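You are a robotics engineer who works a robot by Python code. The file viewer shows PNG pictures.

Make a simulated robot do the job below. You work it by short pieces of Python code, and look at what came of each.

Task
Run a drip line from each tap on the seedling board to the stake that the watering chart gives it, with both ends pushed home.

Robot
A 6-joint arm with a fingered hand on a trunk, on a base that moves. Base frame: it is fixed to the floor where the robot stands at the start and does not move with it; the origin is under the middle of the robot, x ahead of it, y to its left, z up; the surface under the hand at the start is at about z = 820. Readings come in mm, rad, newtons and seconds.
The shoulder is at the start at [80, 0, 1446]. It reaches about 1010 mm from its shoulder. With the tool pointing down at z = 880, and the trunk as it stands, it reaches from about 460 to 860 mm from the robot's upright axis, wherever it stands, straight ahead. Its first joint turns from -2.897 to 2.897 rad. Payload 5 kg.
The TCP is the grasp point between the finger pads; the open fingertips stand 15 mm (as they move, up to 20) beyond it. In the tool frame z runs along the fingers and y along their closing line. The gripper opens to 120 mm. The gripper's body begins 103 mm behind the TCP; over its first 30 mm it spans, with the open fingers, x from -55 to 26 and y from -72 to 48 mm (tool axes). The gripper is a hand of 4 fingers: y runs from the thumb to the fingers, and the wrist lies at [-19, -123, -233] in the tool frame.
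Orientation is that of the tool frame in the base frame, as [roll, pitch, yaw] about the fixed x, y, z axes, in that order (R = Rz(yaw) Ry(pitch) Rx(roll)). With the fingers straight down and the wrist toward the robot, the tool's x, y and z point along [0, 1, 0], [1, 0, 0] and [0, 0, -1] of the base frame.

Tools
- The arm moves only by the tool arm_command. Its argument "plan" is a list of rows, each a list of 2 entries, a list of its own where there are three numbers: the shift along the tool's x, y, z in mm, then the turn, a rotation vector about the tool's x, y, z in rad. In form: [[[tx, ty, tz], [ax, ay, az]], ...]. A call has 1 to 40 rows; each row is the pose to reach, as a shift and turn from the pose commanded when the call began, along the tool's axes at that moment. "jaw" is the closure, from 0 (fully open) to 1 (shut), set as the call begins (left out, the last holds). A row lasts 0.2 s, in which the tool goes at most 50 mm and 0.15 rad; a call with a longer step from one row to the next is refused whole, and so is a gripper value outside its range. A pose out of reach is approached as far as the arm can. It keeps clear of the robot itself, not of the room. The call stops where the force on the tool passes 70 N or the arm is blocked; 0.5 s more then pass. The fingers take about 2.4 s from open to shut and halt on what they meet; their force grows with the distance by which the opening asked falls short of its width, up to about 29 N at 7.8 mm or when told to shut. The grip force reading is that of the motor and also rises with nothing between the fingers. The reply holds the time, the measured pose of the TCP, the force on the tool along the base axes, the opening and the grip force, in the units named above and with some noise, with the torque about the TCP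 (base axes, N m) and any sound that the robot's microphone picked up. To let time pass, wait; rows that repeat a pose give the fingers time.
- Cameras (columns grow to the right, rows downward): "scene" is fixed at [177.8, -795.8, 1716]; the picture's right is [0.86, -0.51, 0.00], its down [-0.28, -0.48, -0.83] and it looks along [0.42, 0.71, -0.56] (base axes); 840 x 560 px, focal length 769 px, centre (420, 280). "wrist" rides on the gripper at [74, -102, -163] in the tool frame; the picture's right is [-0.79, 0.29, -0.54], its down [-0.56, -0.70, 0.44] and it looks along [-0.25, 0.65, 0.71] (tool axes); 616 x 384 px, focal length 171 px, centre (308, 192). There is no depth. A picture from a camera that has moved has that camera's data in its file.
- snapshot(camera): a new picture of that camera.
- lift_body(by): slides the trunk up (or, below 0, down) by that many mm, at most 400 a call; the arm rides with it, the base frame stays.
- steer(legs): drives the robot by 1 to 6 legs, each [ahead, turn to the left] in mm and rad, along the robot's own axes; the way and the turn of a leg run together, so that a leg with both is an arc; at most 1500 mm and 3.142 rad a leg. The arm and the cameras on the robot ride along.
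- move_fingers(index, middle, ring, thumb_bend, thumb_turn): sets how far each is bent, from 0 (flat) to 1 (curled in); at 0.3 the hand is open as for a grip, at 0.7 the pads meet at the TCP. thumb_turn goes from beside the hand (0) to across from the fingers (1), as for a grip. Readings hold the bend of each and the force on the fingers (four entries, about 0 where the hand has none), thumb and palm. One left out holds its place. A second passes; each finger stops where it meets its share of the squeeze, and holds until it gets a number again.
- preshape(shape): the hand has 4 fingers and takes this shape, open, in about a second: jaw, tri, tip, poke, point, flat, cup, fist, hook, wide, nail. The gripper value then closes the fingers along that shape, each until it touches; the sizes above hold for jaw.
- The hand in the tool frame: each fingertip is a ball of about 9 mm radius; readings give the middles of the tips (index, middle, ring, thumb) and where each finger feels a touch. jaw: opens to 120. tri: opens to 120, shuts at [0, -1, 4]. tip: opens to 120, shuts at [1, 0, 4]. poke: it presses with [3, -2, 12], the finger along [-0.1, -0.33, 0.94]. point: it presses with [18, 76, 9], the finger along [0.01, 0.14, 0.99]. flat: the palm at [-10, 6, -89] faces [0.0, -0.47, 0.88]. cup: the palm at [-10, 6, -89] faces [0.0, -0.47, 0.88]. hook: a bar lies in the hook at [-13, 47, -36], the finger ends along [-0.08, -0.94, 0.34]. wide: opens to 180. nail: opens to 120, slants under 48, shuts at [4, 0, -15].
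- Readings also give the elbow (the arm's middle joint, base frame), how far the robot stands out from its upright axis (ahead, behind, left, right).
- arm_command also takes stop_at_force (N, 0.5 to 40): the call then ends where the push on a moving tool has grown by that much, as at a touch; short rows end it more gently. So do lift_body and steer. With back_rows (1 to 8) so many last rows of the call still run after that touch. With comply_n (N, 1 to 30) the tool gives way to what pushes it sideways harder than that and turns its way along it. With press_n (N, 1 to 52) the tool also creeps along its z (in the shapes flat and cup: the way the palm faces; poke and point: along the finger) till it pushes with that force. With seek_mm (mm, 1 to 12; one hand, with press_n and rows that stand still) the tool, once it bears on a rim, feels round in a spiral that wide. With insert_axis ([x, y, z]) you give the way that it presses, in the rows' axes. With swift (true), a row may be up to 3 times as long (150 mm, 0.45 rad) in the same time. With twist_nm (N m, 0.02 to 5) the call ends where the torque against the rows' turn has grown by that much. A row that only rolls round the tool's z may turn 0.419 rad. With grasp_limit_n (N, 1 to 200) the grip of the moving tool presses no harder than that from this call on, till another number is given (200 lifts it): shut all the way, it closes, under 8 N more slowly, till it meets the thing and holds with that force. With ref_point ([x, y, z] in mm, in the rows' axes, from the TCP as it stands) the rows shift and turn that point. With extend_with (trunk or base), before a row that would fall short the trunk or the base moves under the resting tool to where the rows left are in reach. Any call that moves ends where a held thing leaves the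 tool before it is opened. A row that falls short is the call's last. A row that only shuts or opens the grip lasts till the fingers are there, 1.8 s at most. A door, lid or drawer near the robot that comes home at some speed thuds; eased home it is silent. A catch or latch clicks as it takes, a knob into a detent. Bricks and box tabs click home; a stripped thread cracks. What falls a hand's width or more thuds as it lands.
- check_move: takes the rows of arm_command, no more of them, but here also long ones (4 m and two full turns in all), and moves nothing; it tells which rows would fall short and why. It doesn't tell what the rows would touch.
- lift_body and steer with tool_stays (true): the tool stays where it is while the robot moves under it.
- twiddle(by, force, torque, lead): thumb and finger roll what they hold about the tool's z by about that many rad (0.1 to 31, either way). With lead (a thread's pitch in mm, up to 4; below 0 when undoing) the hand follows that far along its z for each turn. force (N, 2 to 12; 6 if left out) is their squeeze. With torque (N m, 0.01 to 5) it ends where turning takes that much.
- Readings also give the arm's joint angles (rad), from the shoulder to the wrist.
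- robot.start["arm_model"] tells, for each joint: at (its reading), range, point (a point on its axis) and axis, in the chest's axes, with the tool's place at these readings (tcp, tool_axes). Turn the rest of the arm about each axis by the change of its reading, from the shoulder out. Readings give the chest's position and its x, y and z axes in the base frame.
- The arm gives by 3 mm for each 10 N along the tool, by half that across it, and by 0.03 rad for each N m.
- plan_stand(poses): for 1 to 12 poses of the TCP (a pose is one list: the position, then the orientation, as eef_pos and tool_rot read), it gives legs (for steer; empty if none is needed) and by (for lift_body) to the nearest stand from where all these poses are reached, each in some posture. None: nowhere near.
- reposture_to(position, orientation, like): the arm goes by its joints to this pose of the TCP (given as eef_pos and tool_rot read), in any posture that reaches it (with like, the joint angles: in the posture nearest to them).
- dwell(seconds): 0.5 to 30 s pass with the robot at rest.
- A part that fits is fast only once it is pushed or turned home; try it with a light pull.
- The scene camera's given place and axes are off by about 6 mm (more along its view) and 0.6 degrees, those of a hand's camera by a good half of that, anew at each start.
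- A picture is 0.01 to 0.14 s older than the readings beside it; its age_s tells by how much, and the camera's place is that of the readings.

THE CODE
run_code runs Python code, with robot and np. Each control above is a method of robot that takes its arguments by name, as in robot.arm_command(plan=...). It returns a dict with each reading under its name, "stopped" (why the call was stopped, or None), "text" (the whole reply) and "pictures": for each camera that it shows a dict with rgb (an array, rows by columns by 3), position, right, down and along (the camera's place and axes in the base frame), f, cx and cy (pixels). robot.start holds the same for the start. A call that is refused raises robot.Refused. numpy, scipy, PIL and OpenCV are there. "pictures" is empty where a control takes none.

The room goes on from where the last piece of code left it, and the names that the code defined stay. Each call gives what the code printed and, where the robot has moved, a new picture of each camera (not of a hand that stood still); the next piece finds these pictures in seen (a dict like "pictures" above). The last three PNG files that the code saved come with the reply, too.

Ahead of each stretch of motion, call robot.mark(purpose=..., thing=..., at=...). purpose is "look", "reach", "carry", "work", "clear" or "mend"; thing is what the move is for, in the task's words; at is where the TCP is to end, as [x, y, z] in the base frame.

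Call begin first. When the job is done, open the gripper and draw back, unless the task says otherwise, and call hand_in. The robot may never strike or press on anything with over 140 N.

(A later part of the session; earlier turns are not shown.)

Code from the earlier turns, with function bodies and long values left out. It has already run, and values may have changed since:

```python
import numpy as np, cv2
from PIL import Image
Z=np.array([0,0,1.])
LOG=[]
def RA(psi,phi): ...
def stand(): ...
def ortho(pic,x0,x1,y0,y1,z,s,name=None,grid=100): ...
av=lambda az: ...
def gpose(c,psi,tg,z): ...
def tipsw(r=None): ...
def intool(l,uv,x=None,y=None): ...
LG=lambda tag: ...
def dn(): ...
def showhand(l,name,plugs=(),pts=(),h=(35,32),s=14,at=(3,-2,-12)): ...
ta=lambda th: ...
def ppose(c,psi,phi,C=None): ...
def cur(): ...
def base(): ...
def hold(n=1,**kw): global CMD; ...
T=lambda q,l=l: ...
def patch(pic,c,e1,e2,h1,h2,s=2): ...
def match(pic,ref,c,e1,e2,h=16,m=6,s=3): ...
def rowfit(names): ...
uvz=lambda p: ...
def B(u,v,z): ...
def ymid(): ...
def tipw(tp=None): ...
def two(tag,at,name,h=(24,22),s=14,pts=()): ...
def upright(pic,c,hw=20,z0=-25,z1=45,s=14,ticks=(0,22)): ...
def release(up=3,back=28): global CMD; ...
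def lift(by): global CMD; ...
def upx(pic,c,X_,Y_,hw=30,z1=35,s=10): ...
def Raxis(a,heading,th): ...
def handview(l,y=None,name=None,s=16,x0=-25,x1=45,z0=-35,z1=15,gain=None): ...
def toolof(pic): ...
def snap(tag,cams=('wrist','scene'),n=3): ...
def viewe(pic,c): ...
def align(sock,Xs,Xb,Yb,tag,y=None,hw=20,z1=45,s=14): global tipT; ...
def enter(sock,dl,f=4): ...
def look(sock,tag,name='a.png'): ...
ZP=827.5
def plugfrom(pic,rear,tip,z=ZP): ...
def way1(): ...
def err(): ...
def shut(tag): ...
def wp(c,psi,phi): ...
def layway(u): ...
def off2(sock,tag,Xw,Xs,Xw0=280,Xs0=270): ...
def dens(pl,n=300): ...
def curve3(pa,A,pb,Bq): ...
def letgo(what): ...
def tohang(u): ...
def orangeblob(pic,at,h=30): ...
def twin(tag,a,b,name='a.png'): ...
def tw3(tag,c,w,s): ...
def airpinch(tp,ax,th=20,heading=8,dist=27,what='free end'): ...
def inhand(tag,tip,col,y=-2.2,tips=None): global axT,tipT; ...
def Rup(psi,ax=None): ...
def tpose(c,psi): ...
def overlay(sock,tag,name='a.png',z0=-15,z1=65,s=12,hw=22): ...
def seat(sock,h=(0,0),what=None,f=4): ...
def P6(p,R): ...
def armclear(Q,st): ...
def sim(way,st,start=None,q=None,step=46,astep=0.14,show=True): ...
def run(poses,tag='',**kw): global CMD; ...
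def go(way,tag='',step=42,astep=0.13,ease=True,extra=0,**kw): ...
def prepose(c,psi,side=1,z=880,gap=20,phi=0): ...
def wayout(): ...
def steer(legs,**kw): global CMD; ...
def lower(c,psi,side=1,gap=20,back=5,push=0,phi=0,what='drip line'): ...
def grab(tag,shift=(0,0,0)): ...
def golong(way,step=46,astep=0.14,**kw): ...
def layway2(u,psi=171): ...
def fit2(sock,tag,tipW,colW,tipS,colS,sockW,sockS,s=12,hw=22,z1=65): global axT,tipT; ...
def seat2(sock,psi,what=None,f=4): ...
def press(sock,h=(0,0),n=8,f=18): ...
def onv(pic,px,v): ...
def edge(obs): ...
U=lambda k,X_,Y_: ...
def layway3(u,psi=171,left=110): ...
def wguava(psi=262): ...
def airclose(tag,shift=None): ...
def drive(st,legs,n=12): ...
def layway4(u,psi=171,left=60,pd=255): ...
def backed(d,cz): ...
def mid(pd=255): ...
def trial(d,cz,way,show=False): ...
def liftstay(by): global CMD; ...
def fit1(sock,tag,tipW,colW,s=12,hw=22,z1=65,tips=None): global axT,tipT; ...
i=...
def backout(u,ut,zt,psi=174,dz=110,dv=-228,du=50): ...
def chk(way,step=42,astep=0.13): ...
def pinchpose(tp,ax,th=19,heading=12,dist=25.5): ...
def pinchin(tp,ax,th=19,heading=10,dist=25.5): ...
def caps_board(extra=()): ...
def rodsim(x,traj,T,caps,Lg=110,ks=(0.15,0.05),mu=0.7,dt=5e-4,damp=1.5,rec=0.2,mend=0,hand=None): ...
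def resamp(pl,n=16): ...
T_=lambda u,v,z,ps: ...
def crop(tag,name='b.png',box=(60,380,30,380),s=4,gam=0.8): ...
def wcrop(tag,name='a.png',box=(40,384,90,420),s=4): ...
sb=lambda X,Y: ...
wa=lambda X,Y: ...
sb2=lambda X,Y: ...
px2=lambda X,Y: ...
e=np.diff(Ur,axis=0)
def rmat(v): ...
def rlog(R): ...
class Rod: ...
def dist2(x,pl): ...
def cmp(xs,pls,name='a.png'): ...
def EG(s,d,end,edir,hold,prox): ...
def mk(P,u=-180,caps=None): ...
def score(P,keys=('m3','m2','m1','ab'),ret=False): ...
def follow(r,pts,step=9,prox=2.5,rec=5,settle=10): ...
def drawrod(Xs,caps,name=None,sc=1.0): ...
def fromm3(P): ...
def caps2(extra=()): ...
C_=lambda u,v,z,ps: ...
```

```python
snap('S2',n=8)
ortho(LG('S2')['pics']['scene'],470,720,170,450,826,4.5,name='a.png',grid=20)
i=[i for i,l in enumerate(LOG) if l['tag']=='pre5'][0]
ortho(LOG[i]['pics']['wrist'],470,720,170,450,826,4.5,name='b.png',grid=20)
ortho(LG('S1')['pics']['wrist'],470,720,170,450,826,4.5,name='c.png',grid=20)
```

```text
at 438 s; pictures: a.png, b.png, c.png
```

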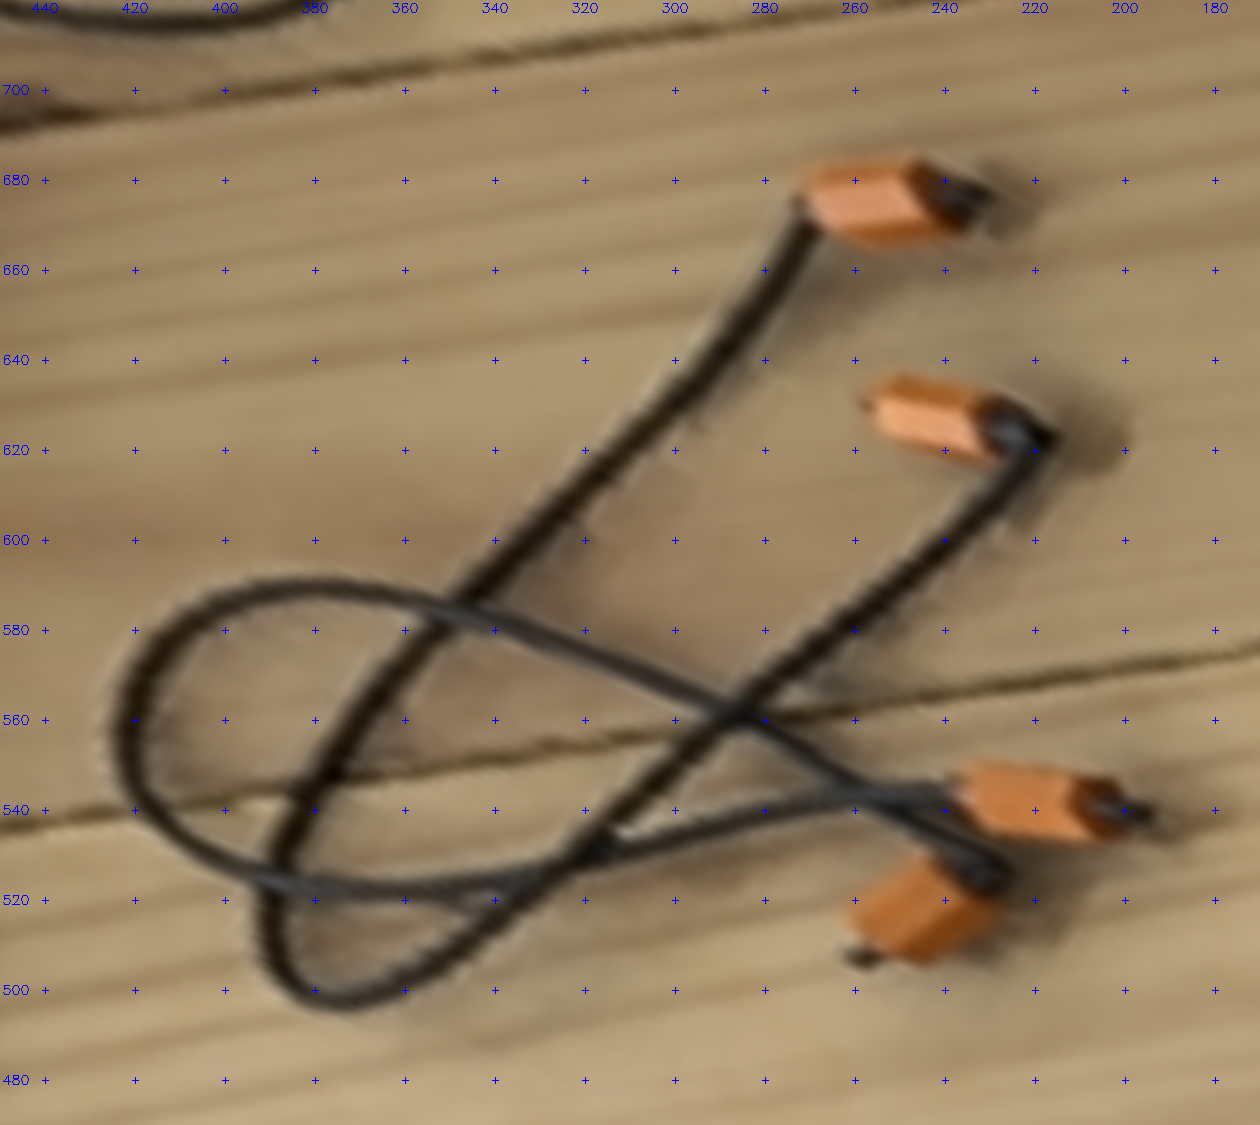

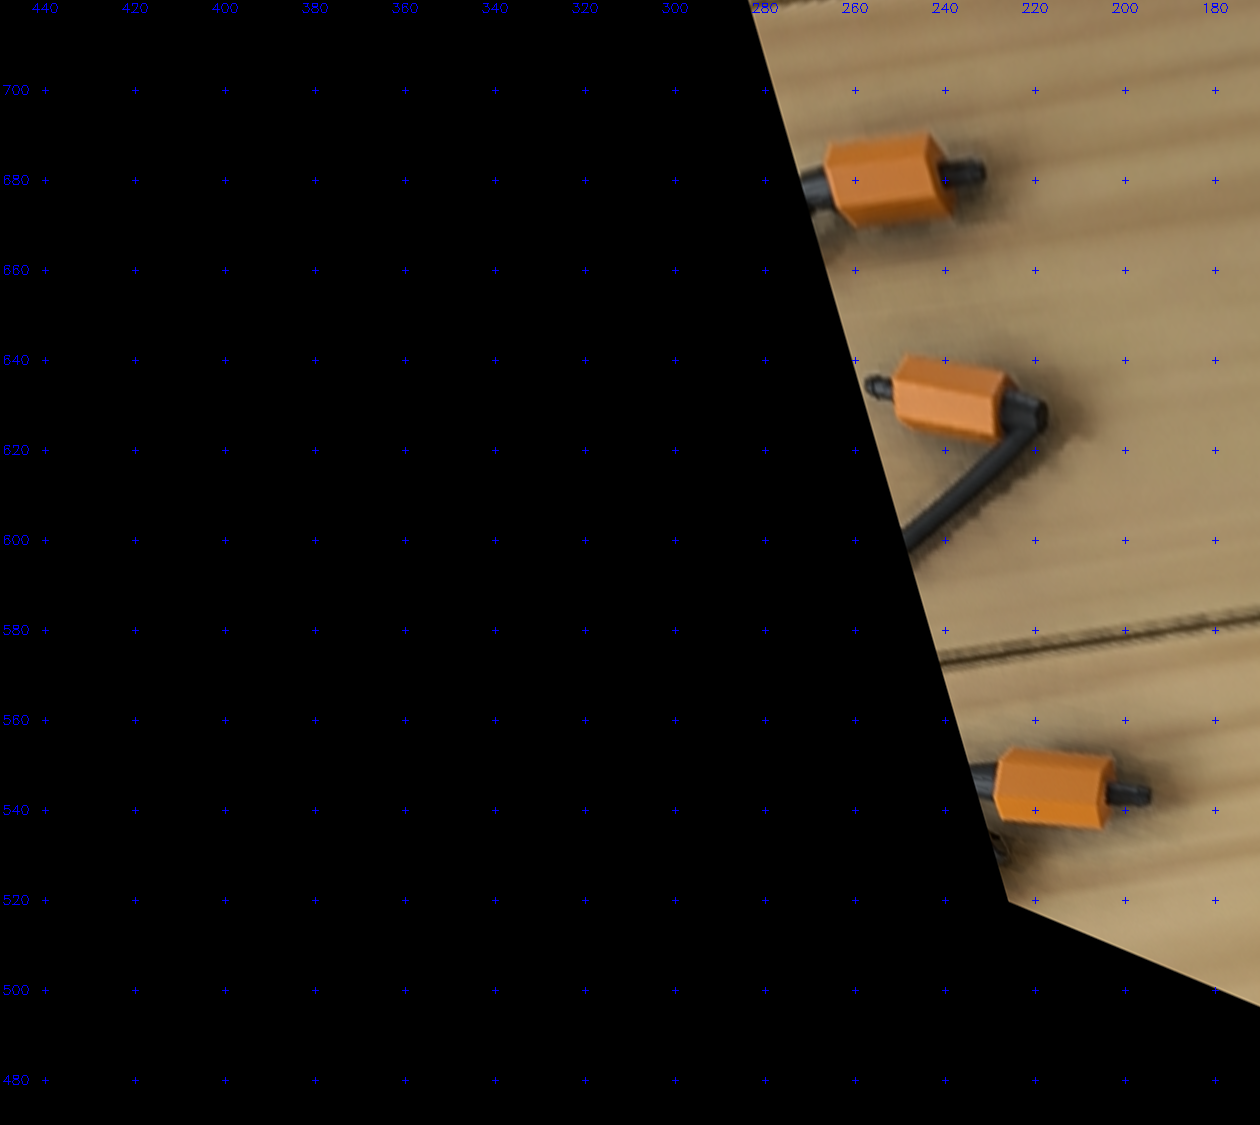

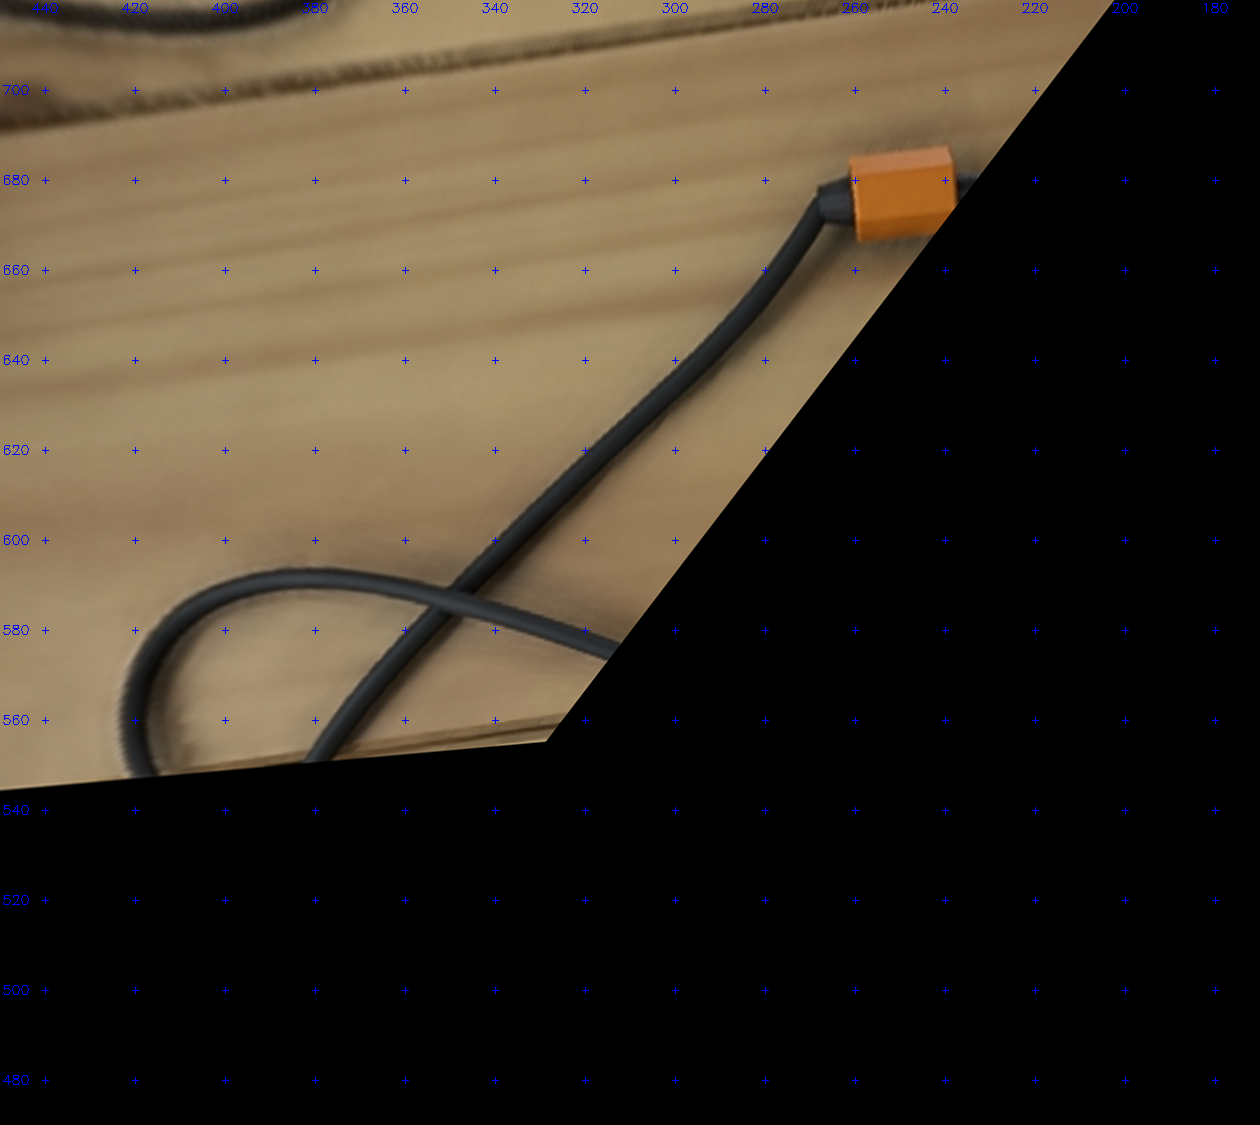

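```python
ortho(LOG[0]['pics']['scene'],400,1200,-450,700,824,1.25,name='a.png',grid=100)
ims=[]
for t in ('ab6','ab7b','t5a'):
    l=LG(t);c=l['pos']+l['R']@[4,-3,-15];im=upright(l['pics']['scene'],c,hw=70,z0=-45,z1=95,s=3.5,ticks=(0,)).astype(float)
    ims.append((255*(im/220).clip(0,1)**0.65).astype(np.uint8))
Image.fromarray(np.hstack(ims)).save('b.png')
print([(i,l['tag']) for i,l in enumerate(LOG) if l['tag']][:80])
```

```text
Traceback (most recent call last):
  File "code218", line 4, in <module>
    l=LG(t);c=l['pos']+l['R']@[4,-3,-15];im=upright(l['pics']['scene'],c,hw=70,z0=-45,z1=95,s=3.5,ticks=(0,)).astype(float)
                                            ~~~~~~~^^^^^^^^^^^^^^^^^^^^^^^^^^^^^^^^^^^^^^^^^^^^^^^^^^^^^^^^^^
  File "code59", line 8, in upright
    cv2.line(im,(hw*s,0),(hw*s,25),(0,255,255),1);cv2.line(im,(hw*s,im.shape[0]-25),(hw*s,im.shape[0]),(0,255,255),1)
    ~~~~~~~~^^^^^^^^^^^^^^^^^^^^^^^^^^^^^^^^^^^^^
cv2.error: OpenCV(4.12.0) :-1: error: (-5:Bad argument) in function 'line'
> Overload resolution failed:
>  - Can't parse 'pt1'. Sequence item with index 0 has a wrong type
>  - Can't parse 'pt1'. Sequence item with index 0 has a wrong type
at 438 s; pictures: a.png
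```

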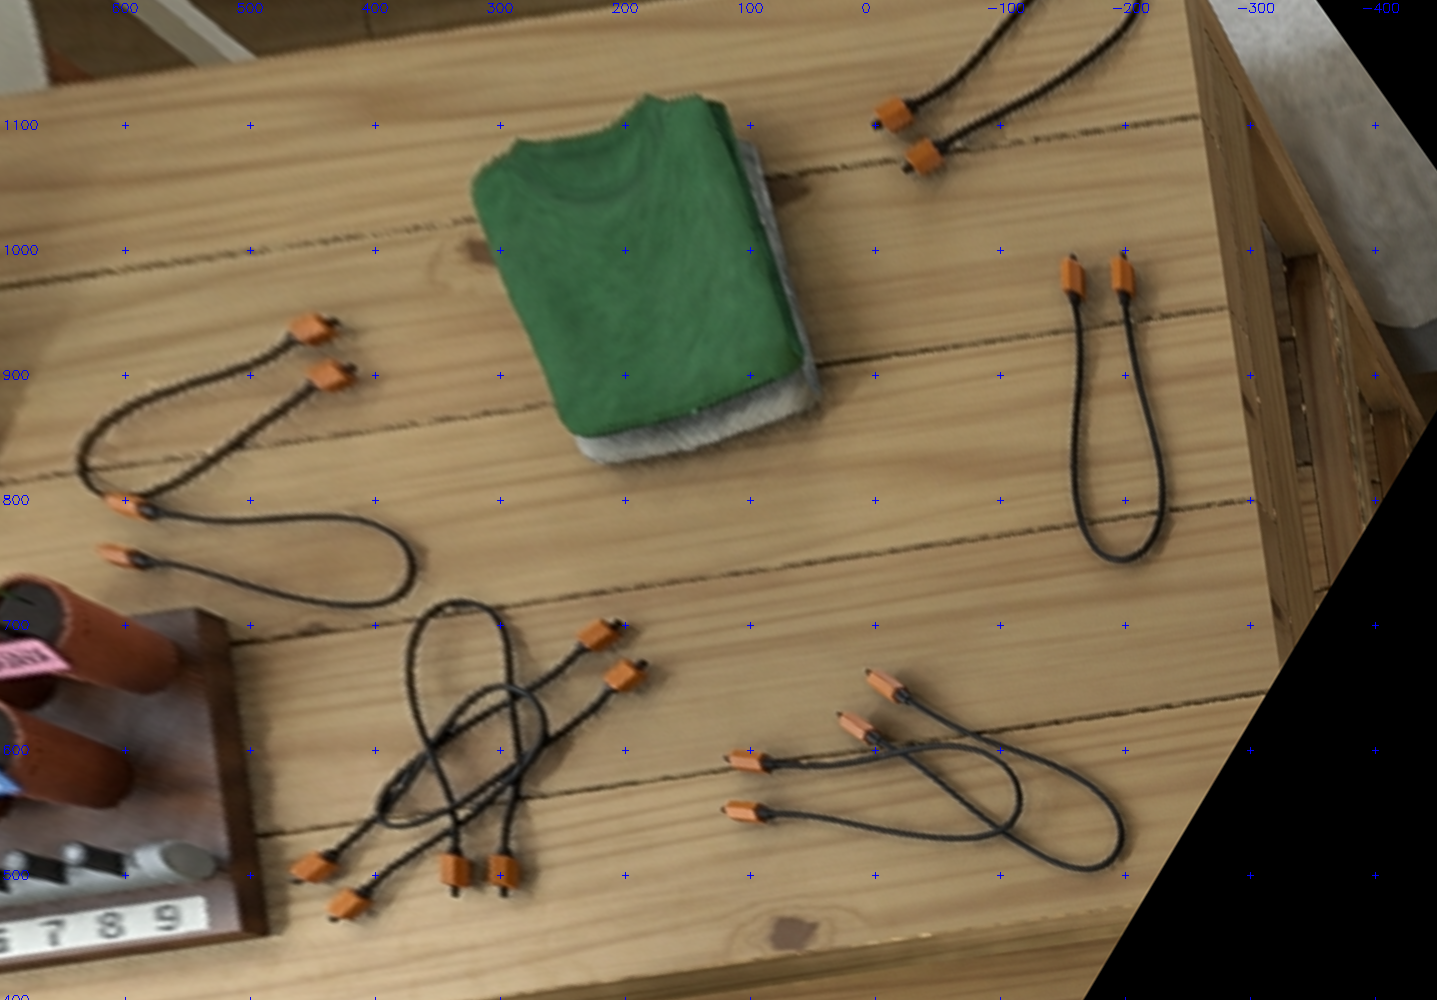

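```python
cH=np.array([517.,243.]);psH=120
def above(c,psi,z=850,back=5,phi=0):
    R=RA(psi,phi);p=np.array([c[0],c[1],831.])-back*av(psi)-R@[3.8,-2,-15.7];p[2]=z;return p,R
p0,Rc=cur()
way=[(p0-35*Rc[:,2]+3*Z,Rc),(B(-180,-45,1025),RA(166,-68)),(B(40,-40,1040),RA(145,-40)),(B(260,-25,960),RA(124,-8)),above(cH,psH,900),above(cH,psH)]
print(uvz(above(cH,psH)[0]));t=sim(way,stand());r=chk(way)
```

```text
[313.5 -16.6 850. ]
rows 18 margin 0.02 maxjump 0.24 elbow z 852 wrist z 1020 end q [0.52, 0.74, 0.0, 1.38, 0.5, -1.68, -0.75]
   clearance 132 [-177. -197. 1020.]
every row is in reach
fingertips at the last pose, as now bent (base frame): [[526.0, 244.0, 857.0], [524.0, 225.0, 912.0], [533.0, 205.0, 921.0], [507.0, 228.0, 860.0]]
at 438 s; pictures: scene, wrist
```

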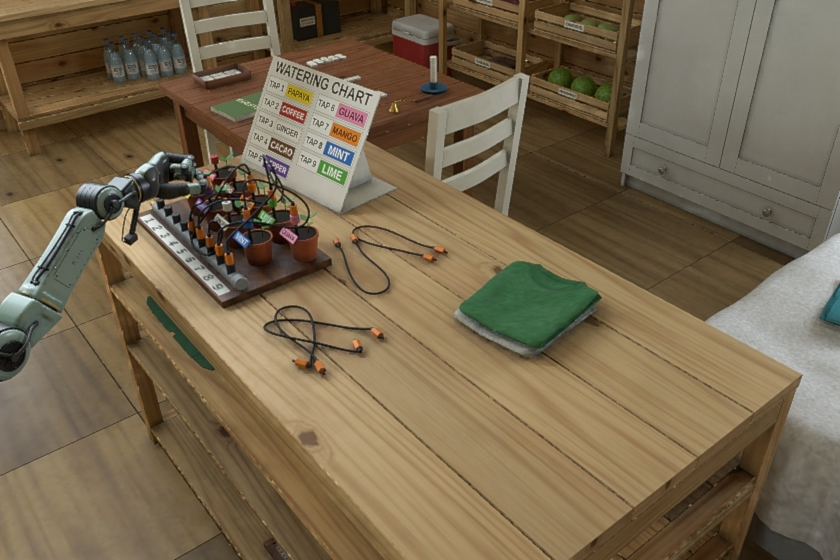

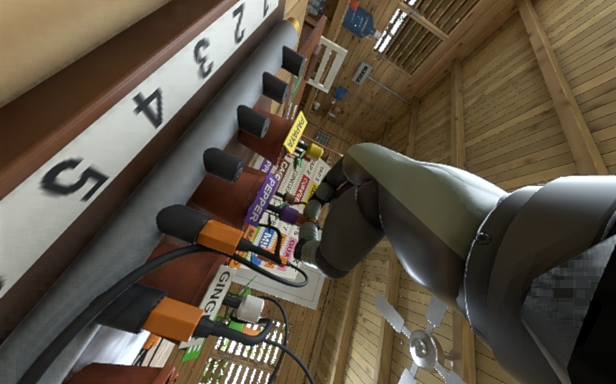

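```python
letgo('drip line in the pepper stake')
p0,Rc=cur()
way=[(p0-35*Rc[:,2]+3*Z,Rc),(B(-180,-45,1012),RA(166,-70)),(B(40,-45,1005),RA(148,-48)),(B(255,-25,945),RA(125,-12)),above(cH,psH,890),above(cH,psH)]
t=sim(way,stand());r=chk(way);assert 'every row' in r['text'] and t['margin']>0.05
robot.mark(purpose='reach',thing='drip line for tap 4',at=[float(v) for v in above(cH,psH,814.5)[0]])
go(way)
snap('pre4');ortho(LG('pre4')['pics']['wrist'],470,580,190,300,ZP,10,name='a.png',grid=10);crop('pre4',box=(120,320,100,340),s=5)
```

```text
t 438.4 pos [540.4 784.5 959.8] psi,phi 171.3 -78.2 F [-1.8, -0.4, 2.5] T [-0.05, 0.04, -0.01] w 1.4 gf 28.2 ff [30.4, 0.0, 0.1, 0.0, 29.4, 0.0] stopped None
  tips [5.5, 9.7, -13.4] [1.4, -15.2, -16.3] q [-0.473, 0.471, 0.0, 1.67, -0.131, -0.702, -1.283] chest z 1211.5
  | mean force: [-0.83, -0.58, 8.01]
  | touch: [[2.2, 3.8, -9.6], -, -, [3.7, -8.8, -9.8]]
  | joints allow a turn about the tool's z of: [0.349, -2.793]
t 440.0 pos [541.4 784.1 958.4] psi,phi 171.3 -78.2 F [0.1, 0.6, -0.1] T [-0.03, -0.02, -0.01] w 27.9 gf 0.1 ff [0.0, 0.0, 0.0, 0.1, 0.0, 0.0] stopped None
  tips [3.6, 23.2, -15.6] [2.6, -24.3, -17.0] q [-0.473, 0.469, 0.0, 1.667, -0.131, -0.696, -1.283] chest z 1211.1
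  | mean force: [-0.94, 0.31, 1.04]
  | joints allow a turn about the tool's z of: [0.349, -2.793]
rows 18 margin 0.13 maxjump 0.20 elbow z 848 wrist z 1024 end q [0.53, 0.74, 0.0, 1.39, 0.51, -1.69, -0.75]
   clearance 132 [-176. -196. 1024.]
every row is in reach
fingertips at the last pose, as now bent (base frame): [[539.0, 251.0, 865.0], [523.0, 225.0, 906.0], [530.0, 204.0, 916.0], [498.0, 227.0, 866.0]]
rows 19 margin 0.13 maxjump 0.19 elbow z 849 wrist z 1023 end q [0.53, 0.74, 0.0, 1.39, 0.51, -1.69, -0.75]
t 444.3 pos [520.3 235.9 851.3] psi,phi 119.9 0.2 F [0.4, 0.1, 0.4] T [0.02, -0.01, 0.0] w 27.2 gf 0.1 ff [0.1, 0.1, 0.0, 0.1, 0.1, 0.1] stopped None
  tips [3.6, 23.2, -15.6] [2.6, -24.3, -17.0] q [0.527, 0.73, 0.0, 1.407, 0.504, -1.695, -0.747] chest z 1211.1
  | joints allow a turn about the tool's z of: [2.269, -1.047]
  err [-2.8 -0.5  1.3] [0.  0.2 0.1]
at 444 s; pictures: scene, wrist, a.png, b.png
```

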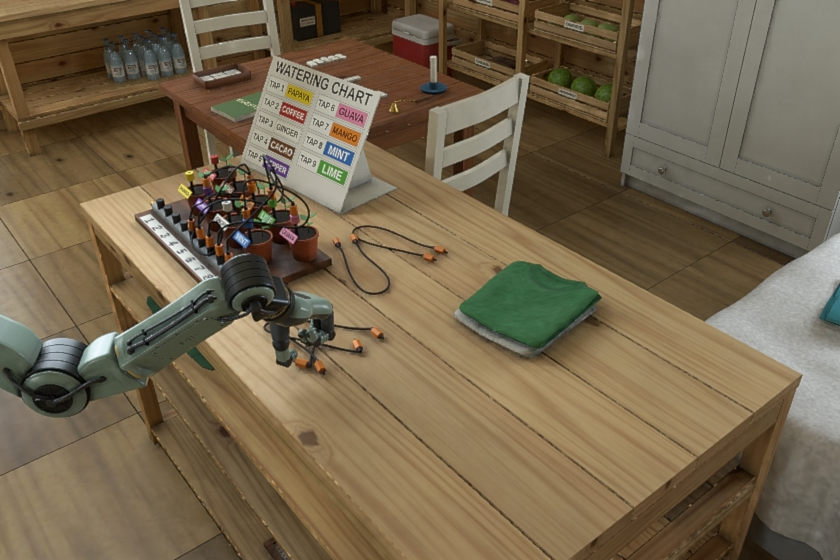

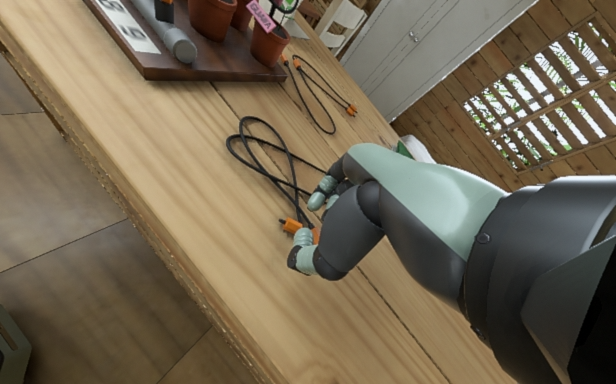

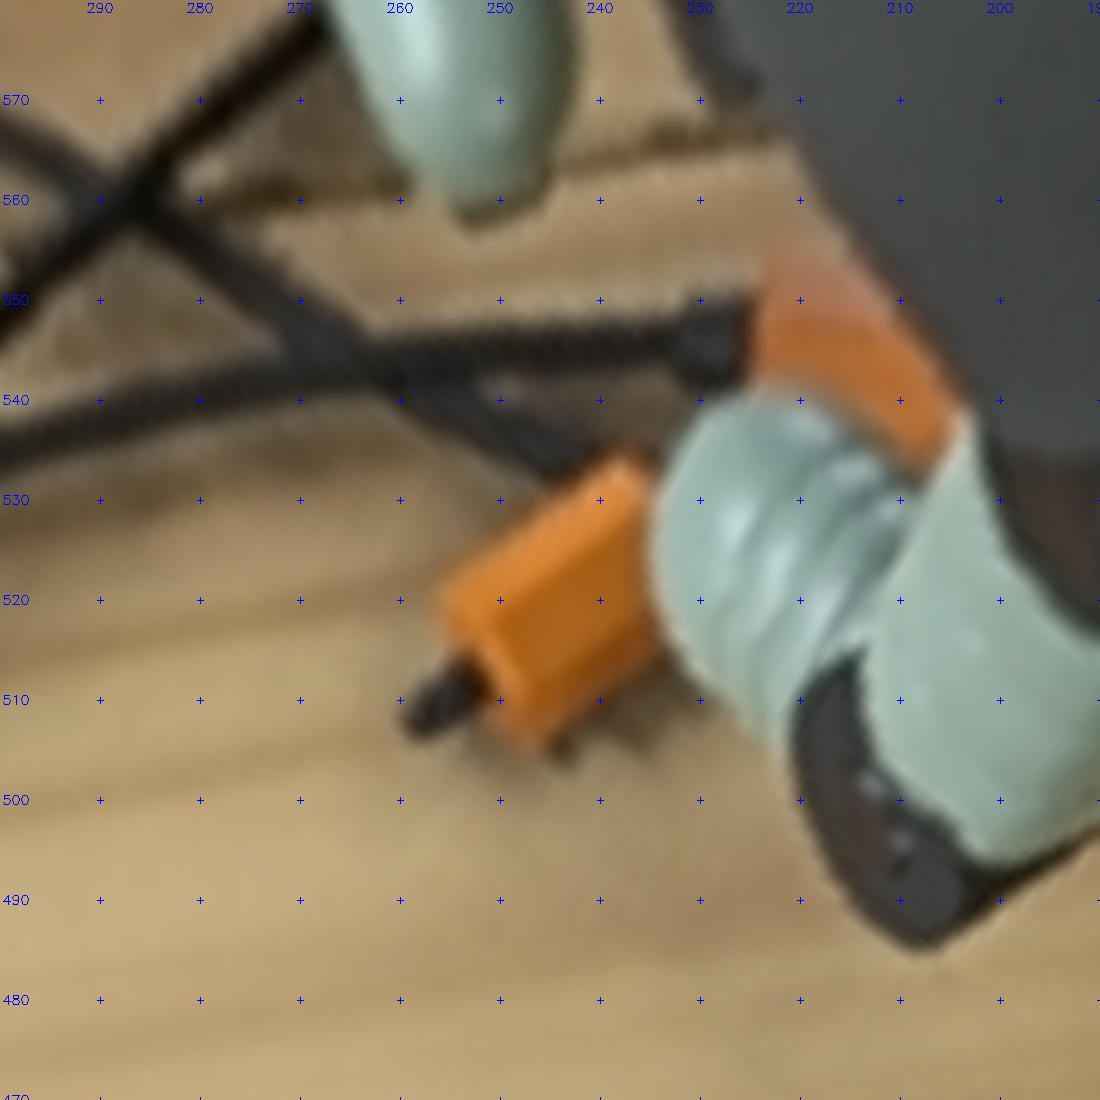

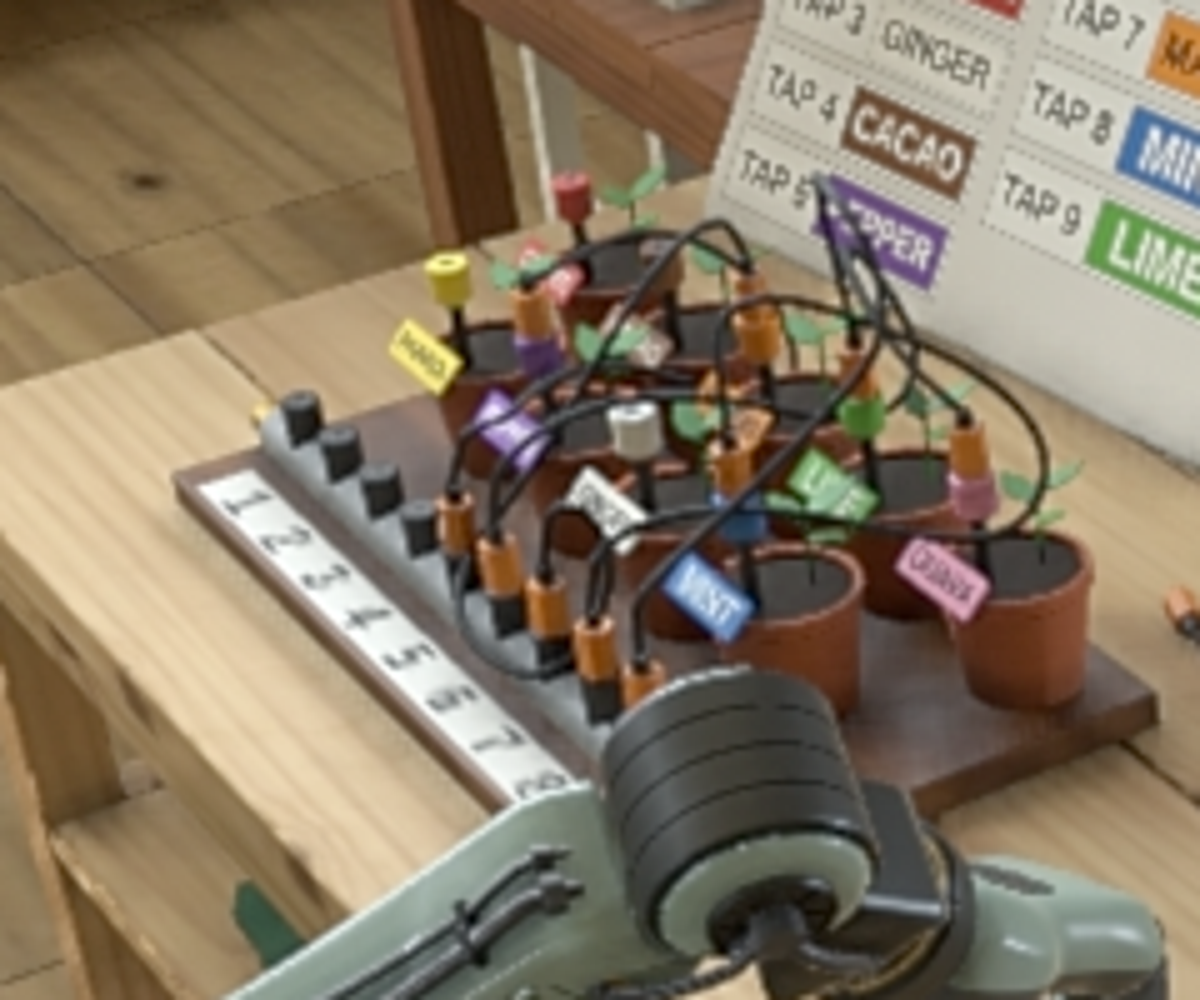

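```python
def tipat(c,psi,z=833.,tp=(3.0,28.2,-15.0)):
    R=RA(psi,0);return np.array([c[0],c[1],z])-R@np.array(tp),R
wayA=[tipat((526,263),178,862),tipat((526,263),178,833.5)]
wayB=[tipat((515,256),178),tipat((506,243),178)]
t=sim(wayA+wayB,stand());r=chk(wayA+wayB)
for ps in (165,178,195,210): print(ps,sim([tipat((512,243),ps)],stand(),show=False)['margin'])
```

```text
rows 10 margin 0.14 maxjump 0.24 elbow z 940 wrist z 1051 end q [0.56, 1.13, 0.0, 0.49, 0.61, -1.85, -1.87]
   clearance 174 [ 315. -233. 1023.]
every row is in reach
fingertips at the last pose, as now bent (base frame): [[502.0, 238.0, 833.0], [517.0, 209.0, 873.0], [538.0, 205.0, 884.0], [501.0, 191.0, 834.0]]
165 0.15262730990784434
178 0.16231227948956817
Traceback (most recent call last):
  File "code221", line 6, in <module>
    for ps in (165,178,195,210): print(ps,sim([tipat((512,243),ps)],stand(),show=False)['margin'])
                                          ~~~~~~~~~~~~~~~~~~~~~~~~~~~~~~~~~~~~~~~~~~~~~^^^^^^^^^^
TypeError: 'NoneType' object is not subscriptable
at 444 s; pictures: scene, wrist
```

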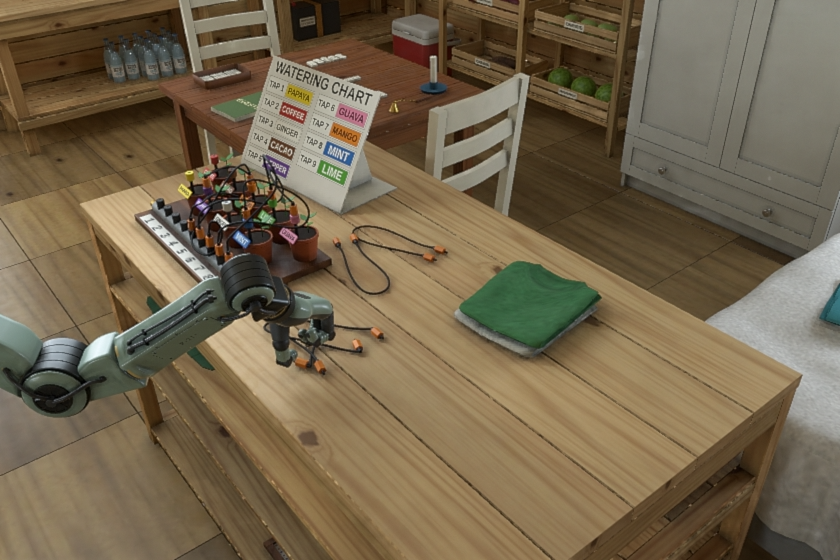

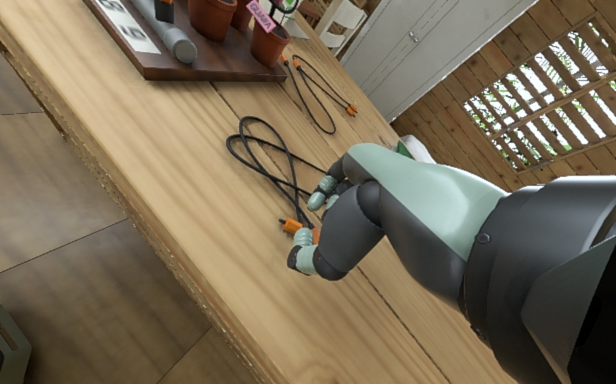

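```python
pA,RA_=tipat((526,263),174,850)
go([pA],jaw=0.70,step=25,astep=0.14)
e=err()*0.7;print(tipsw()[[0,3]])
pB,_=tipat((526,263),174,833.5)
go([(pB-e,RA_)],step=6,stop_at_force=3,ease=False);print(tipsw()[[0,3]])
snap('push4a');ortho(LG('push4a')['pics']['wrist'],470,580,190,300,ZP,10,name='a.png',grid=10)
```

```text
Traceback (most recent call last):
  File "code222", line 2, in <module>
    go([pA],jaw=0.70,step=25,astep=0.14)
    ~~^^^^^^^^^^^^^^^^^^^^^^^^^^^^^^^^^^
  File "code102", line 25, in go
    p0,Rb=base();poses=path(way,step,astep,p0,Rb,ease=ease);poses+=[poses[-1]]*extra
                       ~~~~^^^^^^^^^^^^^^^^^^^^^^^^^^^^^^^^
  File "code7", line 14, in path
    Q=[Rot.from_matrix(R).as_quat() for R in Rs]
       ~~~~~~~~~~~~~~~^^^
ValueError: Expected `matrix` to have shape (3, 3) or (N, 3, 3), got ()
at 444 s; pictures: none, as the robot has not moved
```

```python
go([tipat((526,263),174,860)],jaw=0.70,step=25,astep=0.14)
e=err()*0.7;print(tipsw()[[0,3]])
pB,RB_=tipat((526,263),174,833.5)
go([(pB-e,RB_)],step=6,stop_at_force=3,ease=False);print(tipsw()[[0,3]])
snap('push4a');ortho(LG('push4a')['pics']['wrist'],470,580,190,300,ZP,10,name='a.png',grid=10)
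```

```text
rows 8 margin 0.15 maxjump 0.16 elbow z 942 wrist z 1078 end q [0.53, 1.13, 0.0, 0.57, 0.64, -1.85, -1.74]
t 446.4 pos [523.5 234.1 844.9] psi,phi 173.7 0.1 F [0.9, -0.4, 0.6] T [0.0, 0.02, 0.05] w 36.3 gf 0.0 ff [0.0, 0.1, 0.0, 0.0, 0.0, 0.0] stopped None
  tips [2.6, 27.4, -13.9] [2.6, -28.1, -15.6] q [0.531, 1.114, 0.0, 0.599, 0.646, -1.866, -1.724] chest z 1211.1
  | joints allow a turn about the tool's z of: [3.316, 0.0]
  err [-2.5 -0.5 -0.1] [-0.1  0.1  0.3]
[[524.  261.6 858.8]
 [517.8 206.4 860.5]]
rows 5 margin 0.17 maxjump 0.05 elbow z 1074 wrist z 1052 end q [0.53, 1.15, 0.0, 0.45, 0.63, -1.77, -1.8]
t 447.8 pos [526.  234.3 819.1] psi,phi 173.6 0.2 F [-0.2, 0.4, -0.2] T [-0.02, 0.0, 0.03] w 36.3 gf 0.1 ff [0.0, 0.0, 0.1, 0.0, 0.0, 0.0] stopped None
  tips [2.6, 27.4, -13.9] [2.6, -28.1, -15.6] q [0.529, 1.126, 0.0, 0.499, 0.632, -1.794, -1.777] chest z 1211.1
  | joints allow a turn about the tool's z of: [3.665, 0.0]
  err [-1.8 -0.7  0.5] [-0.   0.2  0.4]
[[526.5 261.8 833. ]
 [520.3 206.6 834.7]]
at 448 s; pictures: scene, wrist, a.png
```

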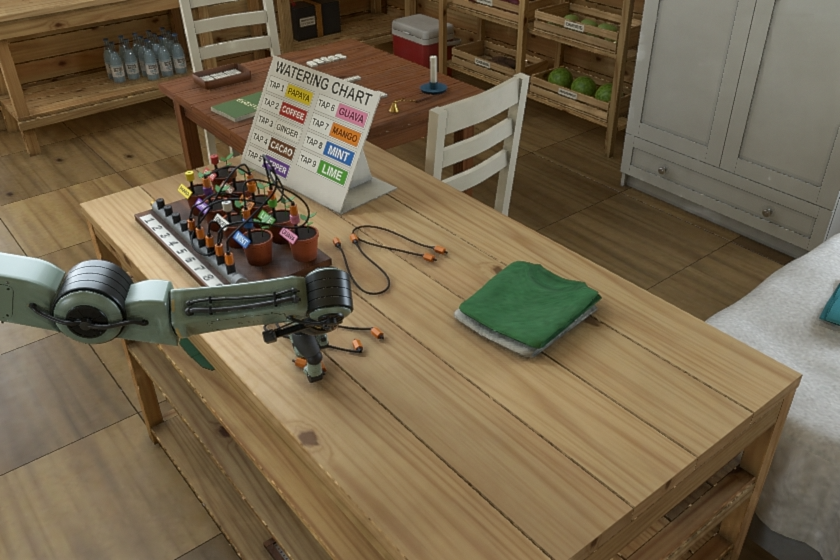

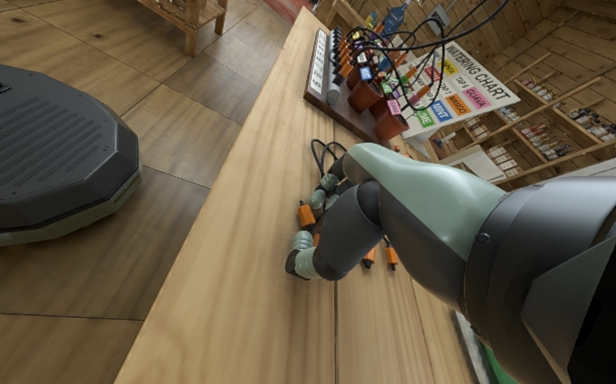

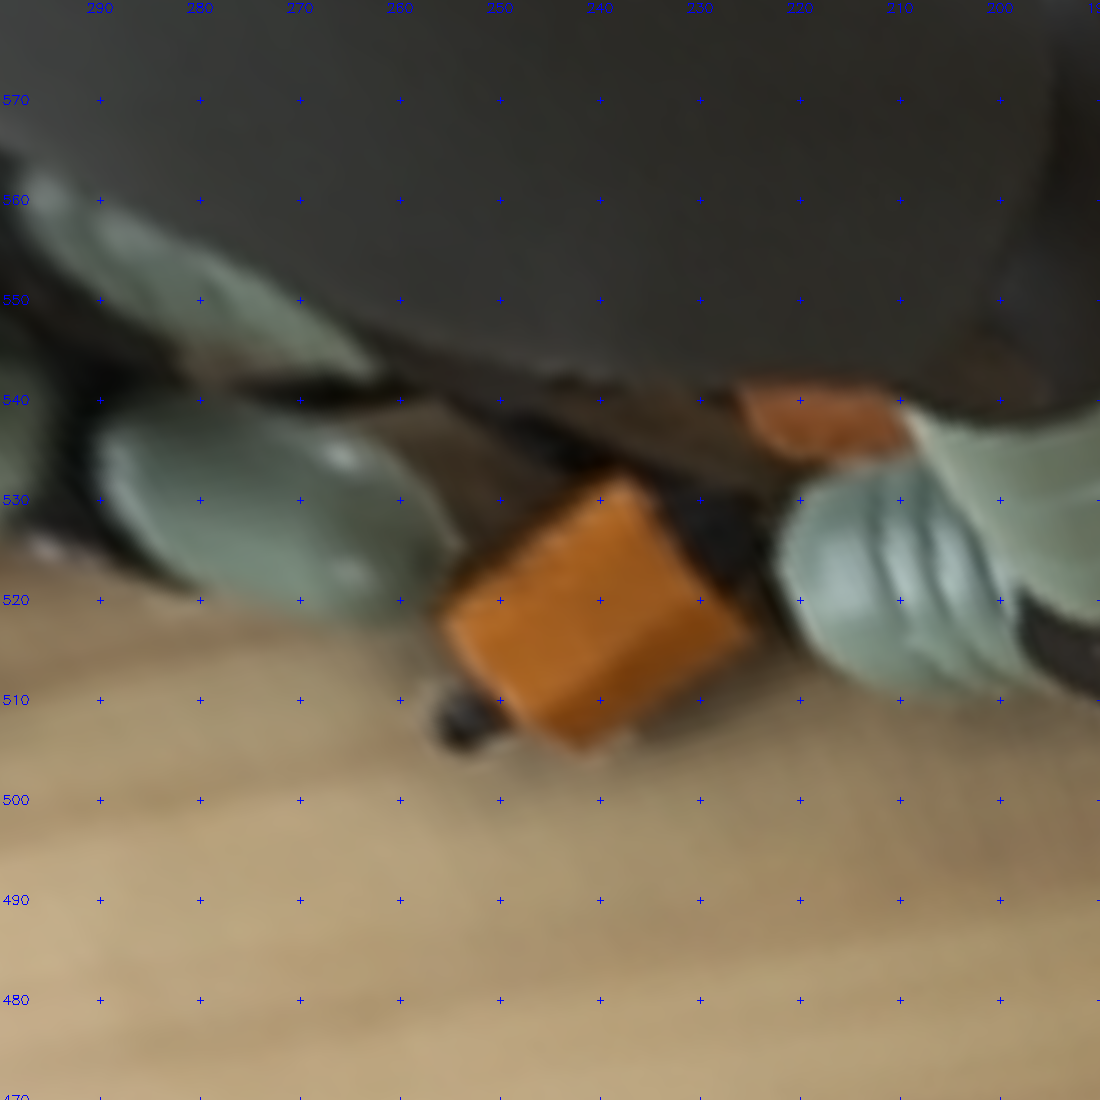

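```python
p0,Rc=base()
go([(p0+[-9.5,-8,0],Rc),(p0+[-17.5,-17,0],Rc)],step=7);print(tipsw()[[0,3]])
snap('push4b');ortho(LG('push4b')['pics']['wrist'],470,580,190,300,ZP,10,name='a.png',grid=10)
```

```text
rows 5 margin 0.15 maxjump 0.05 elbow z 1053 wrist z 1052 end q [0.56, 1.08, 0.0, 0.6, 0.63, -1.86, -1.77]
t 449.3 pos [508.  217.6 819.2] psi,phi 173.6 0.2 F [-0.3, 0.1, -0.2] T [0.0, 0.03, 0.02] w 36.3 gf 0.1 ff [0.1, 0.1, 0.0, 0.0, 0.0, 0.1] stopped None
  tips [2.6, 27.4, -13.9] [2.6, -28.1, -15.6] q [0.56, 1.063, 0.0, 0.632, 0.641, -1.868, -1.759] chest z 1211.1
  | joints allow a turn about the tool's z of: [3.316, -0.175]
  err [-2.3 -0.4  0.6] [-0.   0.2  0.4]
[[508.5 245.1 833.1]
 [502.3 189.9 834.8]]
at 449 s; pictures: scene, wrist, a.png
```

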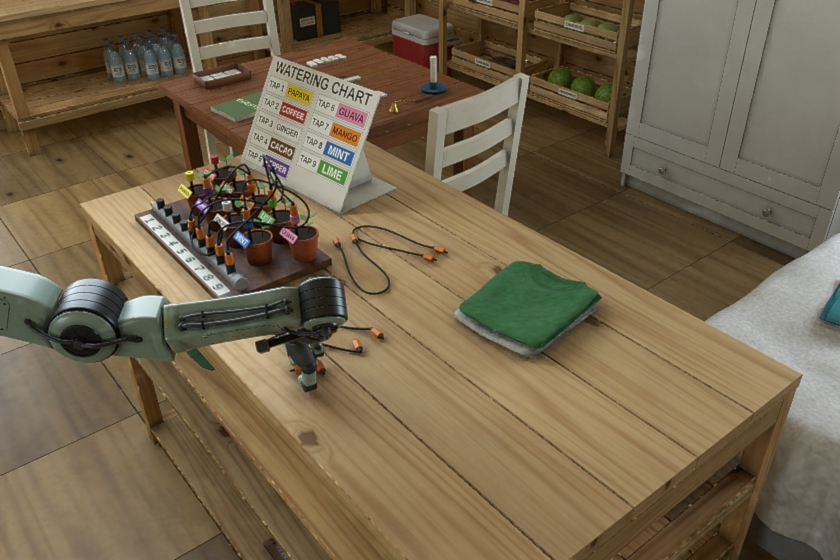

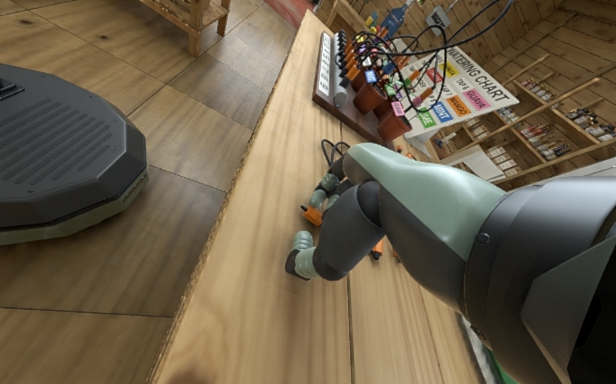

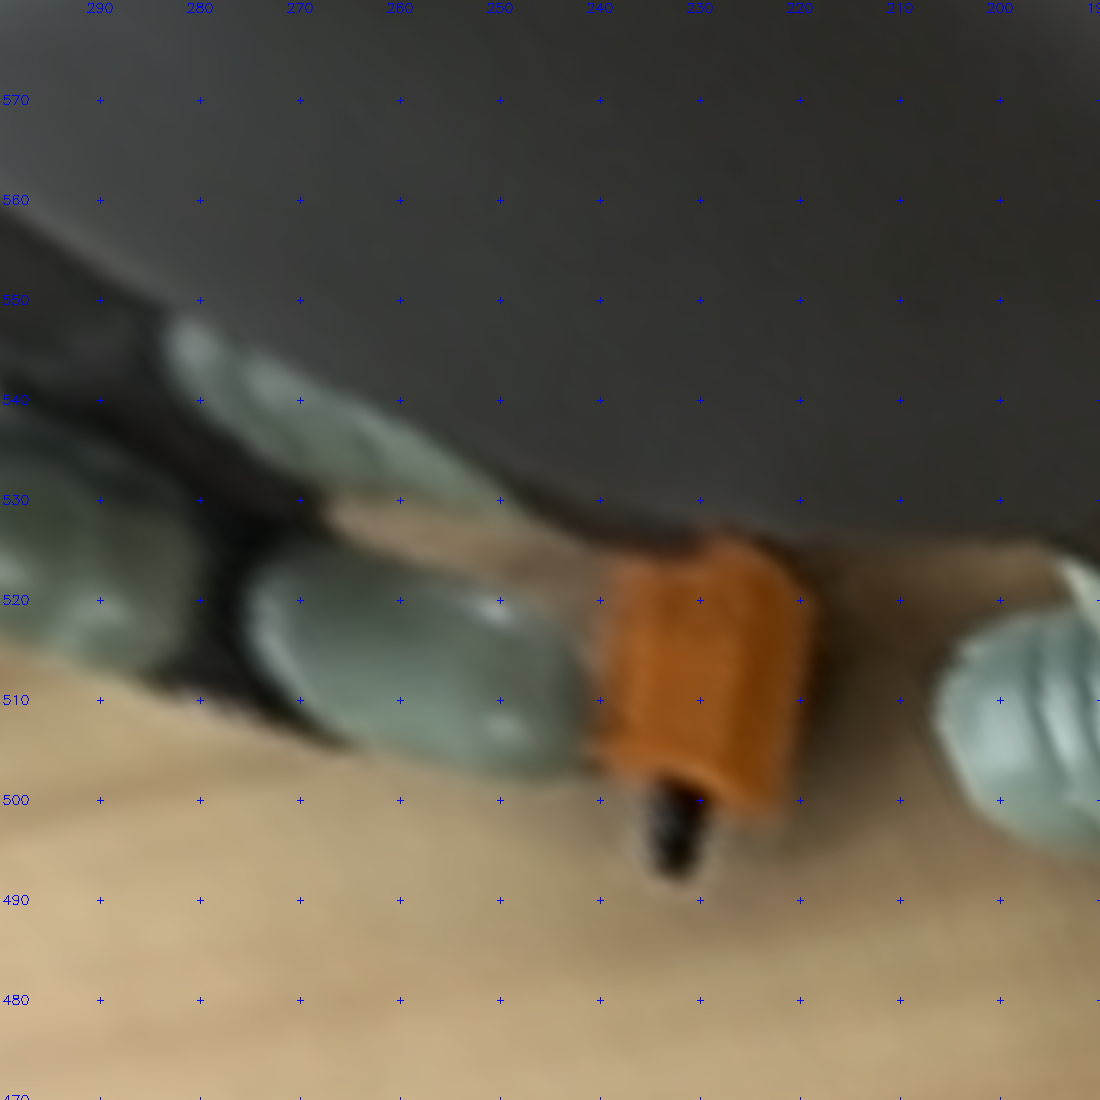

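```python
p0,Rc=base();e=err()*[1,1,0]*0.8;pt=np.array([522.8,231.6,p0[2]])-e
ps=[(p0*0.6+pt*0.4+[0,2,0],Rc),(pt,Rc)]
run(ps,jaw=0.78)
run([(pt-Z*d,Rc) for d in (3,6,9)],stop_at_force=3);print(tipsw()[[0,3]])
snap('dn4',cams=('wrist',));handview(LG('dn4'),y=-2.2,name='a.png')
```

```text
rows 2 margin 0.17 maxjump 0.09 elbow z 1059 wrist z 1052 end q [0.53, 1.14, 0.0, 0.48, 0.63, -1.79, -1.79]
t 450.1 pos [522.6 232.3 819.6] psi,phi 173.6 0.2 F [0.1, -0.3, -0.3] T [0.0, -0.02, -0.03] w 29.4 gf 0.1 ff [0.0, 0.0, 0.1, 0.1, 0.0, 0.1] stopped None
  tips [4.3, 22.8, -14.9] [3.3, -24.6, -15.9] q [0.536, 1.115, 0.0, 0.52, 0.632, -1.806, -1.773] chest z 1211.1
  | joints allow a turn about the tool's z of: [3.665, 0.0]
  err [-2.2  0.6  1. ] [0.1 0.2 0.4]
rows 3 margin 0.23 maxjump 0.06 elbow z 1076 wrist z 1043 end q [0.53, 1.15, 0.0, 0.43, 0.62, -1.76, -1.81]
t 451.3 pos [521.1 231.7 815.4] psi,phi 173.6 0.2 F [0.0, -1.1, 1.6] T [0.0, -0.03, 0.02] w 26.1 gf 0.1 ff [1.5, 0.0, 0.0, 0.0, 0.1, 0.0] stopped stopped in row 3: the force on the tool changed by as much as was asked; the commanded pose now lies on the row's line, as far along as the tool got
  tips [4.0, 22.0, -15.4] [3.1, -23.3, -15.6] q [0.534, 1.117, 0.0, 0.506, 0.632, -1.794, -1.782] chest z 1211.1
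  | touch: [[8.0, 16.8, -6.1], -, -, -]
  | joints allow a turn about the tool's z of: [3.665, 0.0]
  | stopped in row 3: the force on the tool changed by as much as was asked; the commanded pose now lies on the row's line, as far along as the tool got
[[519.6 254.  830.8]
 [515.5 208.9 831. ]]
hand view y -2.2 x=X/16+-25 z=Y/16+-35
at 451 s; pictures: scene, wrist, a.png
```

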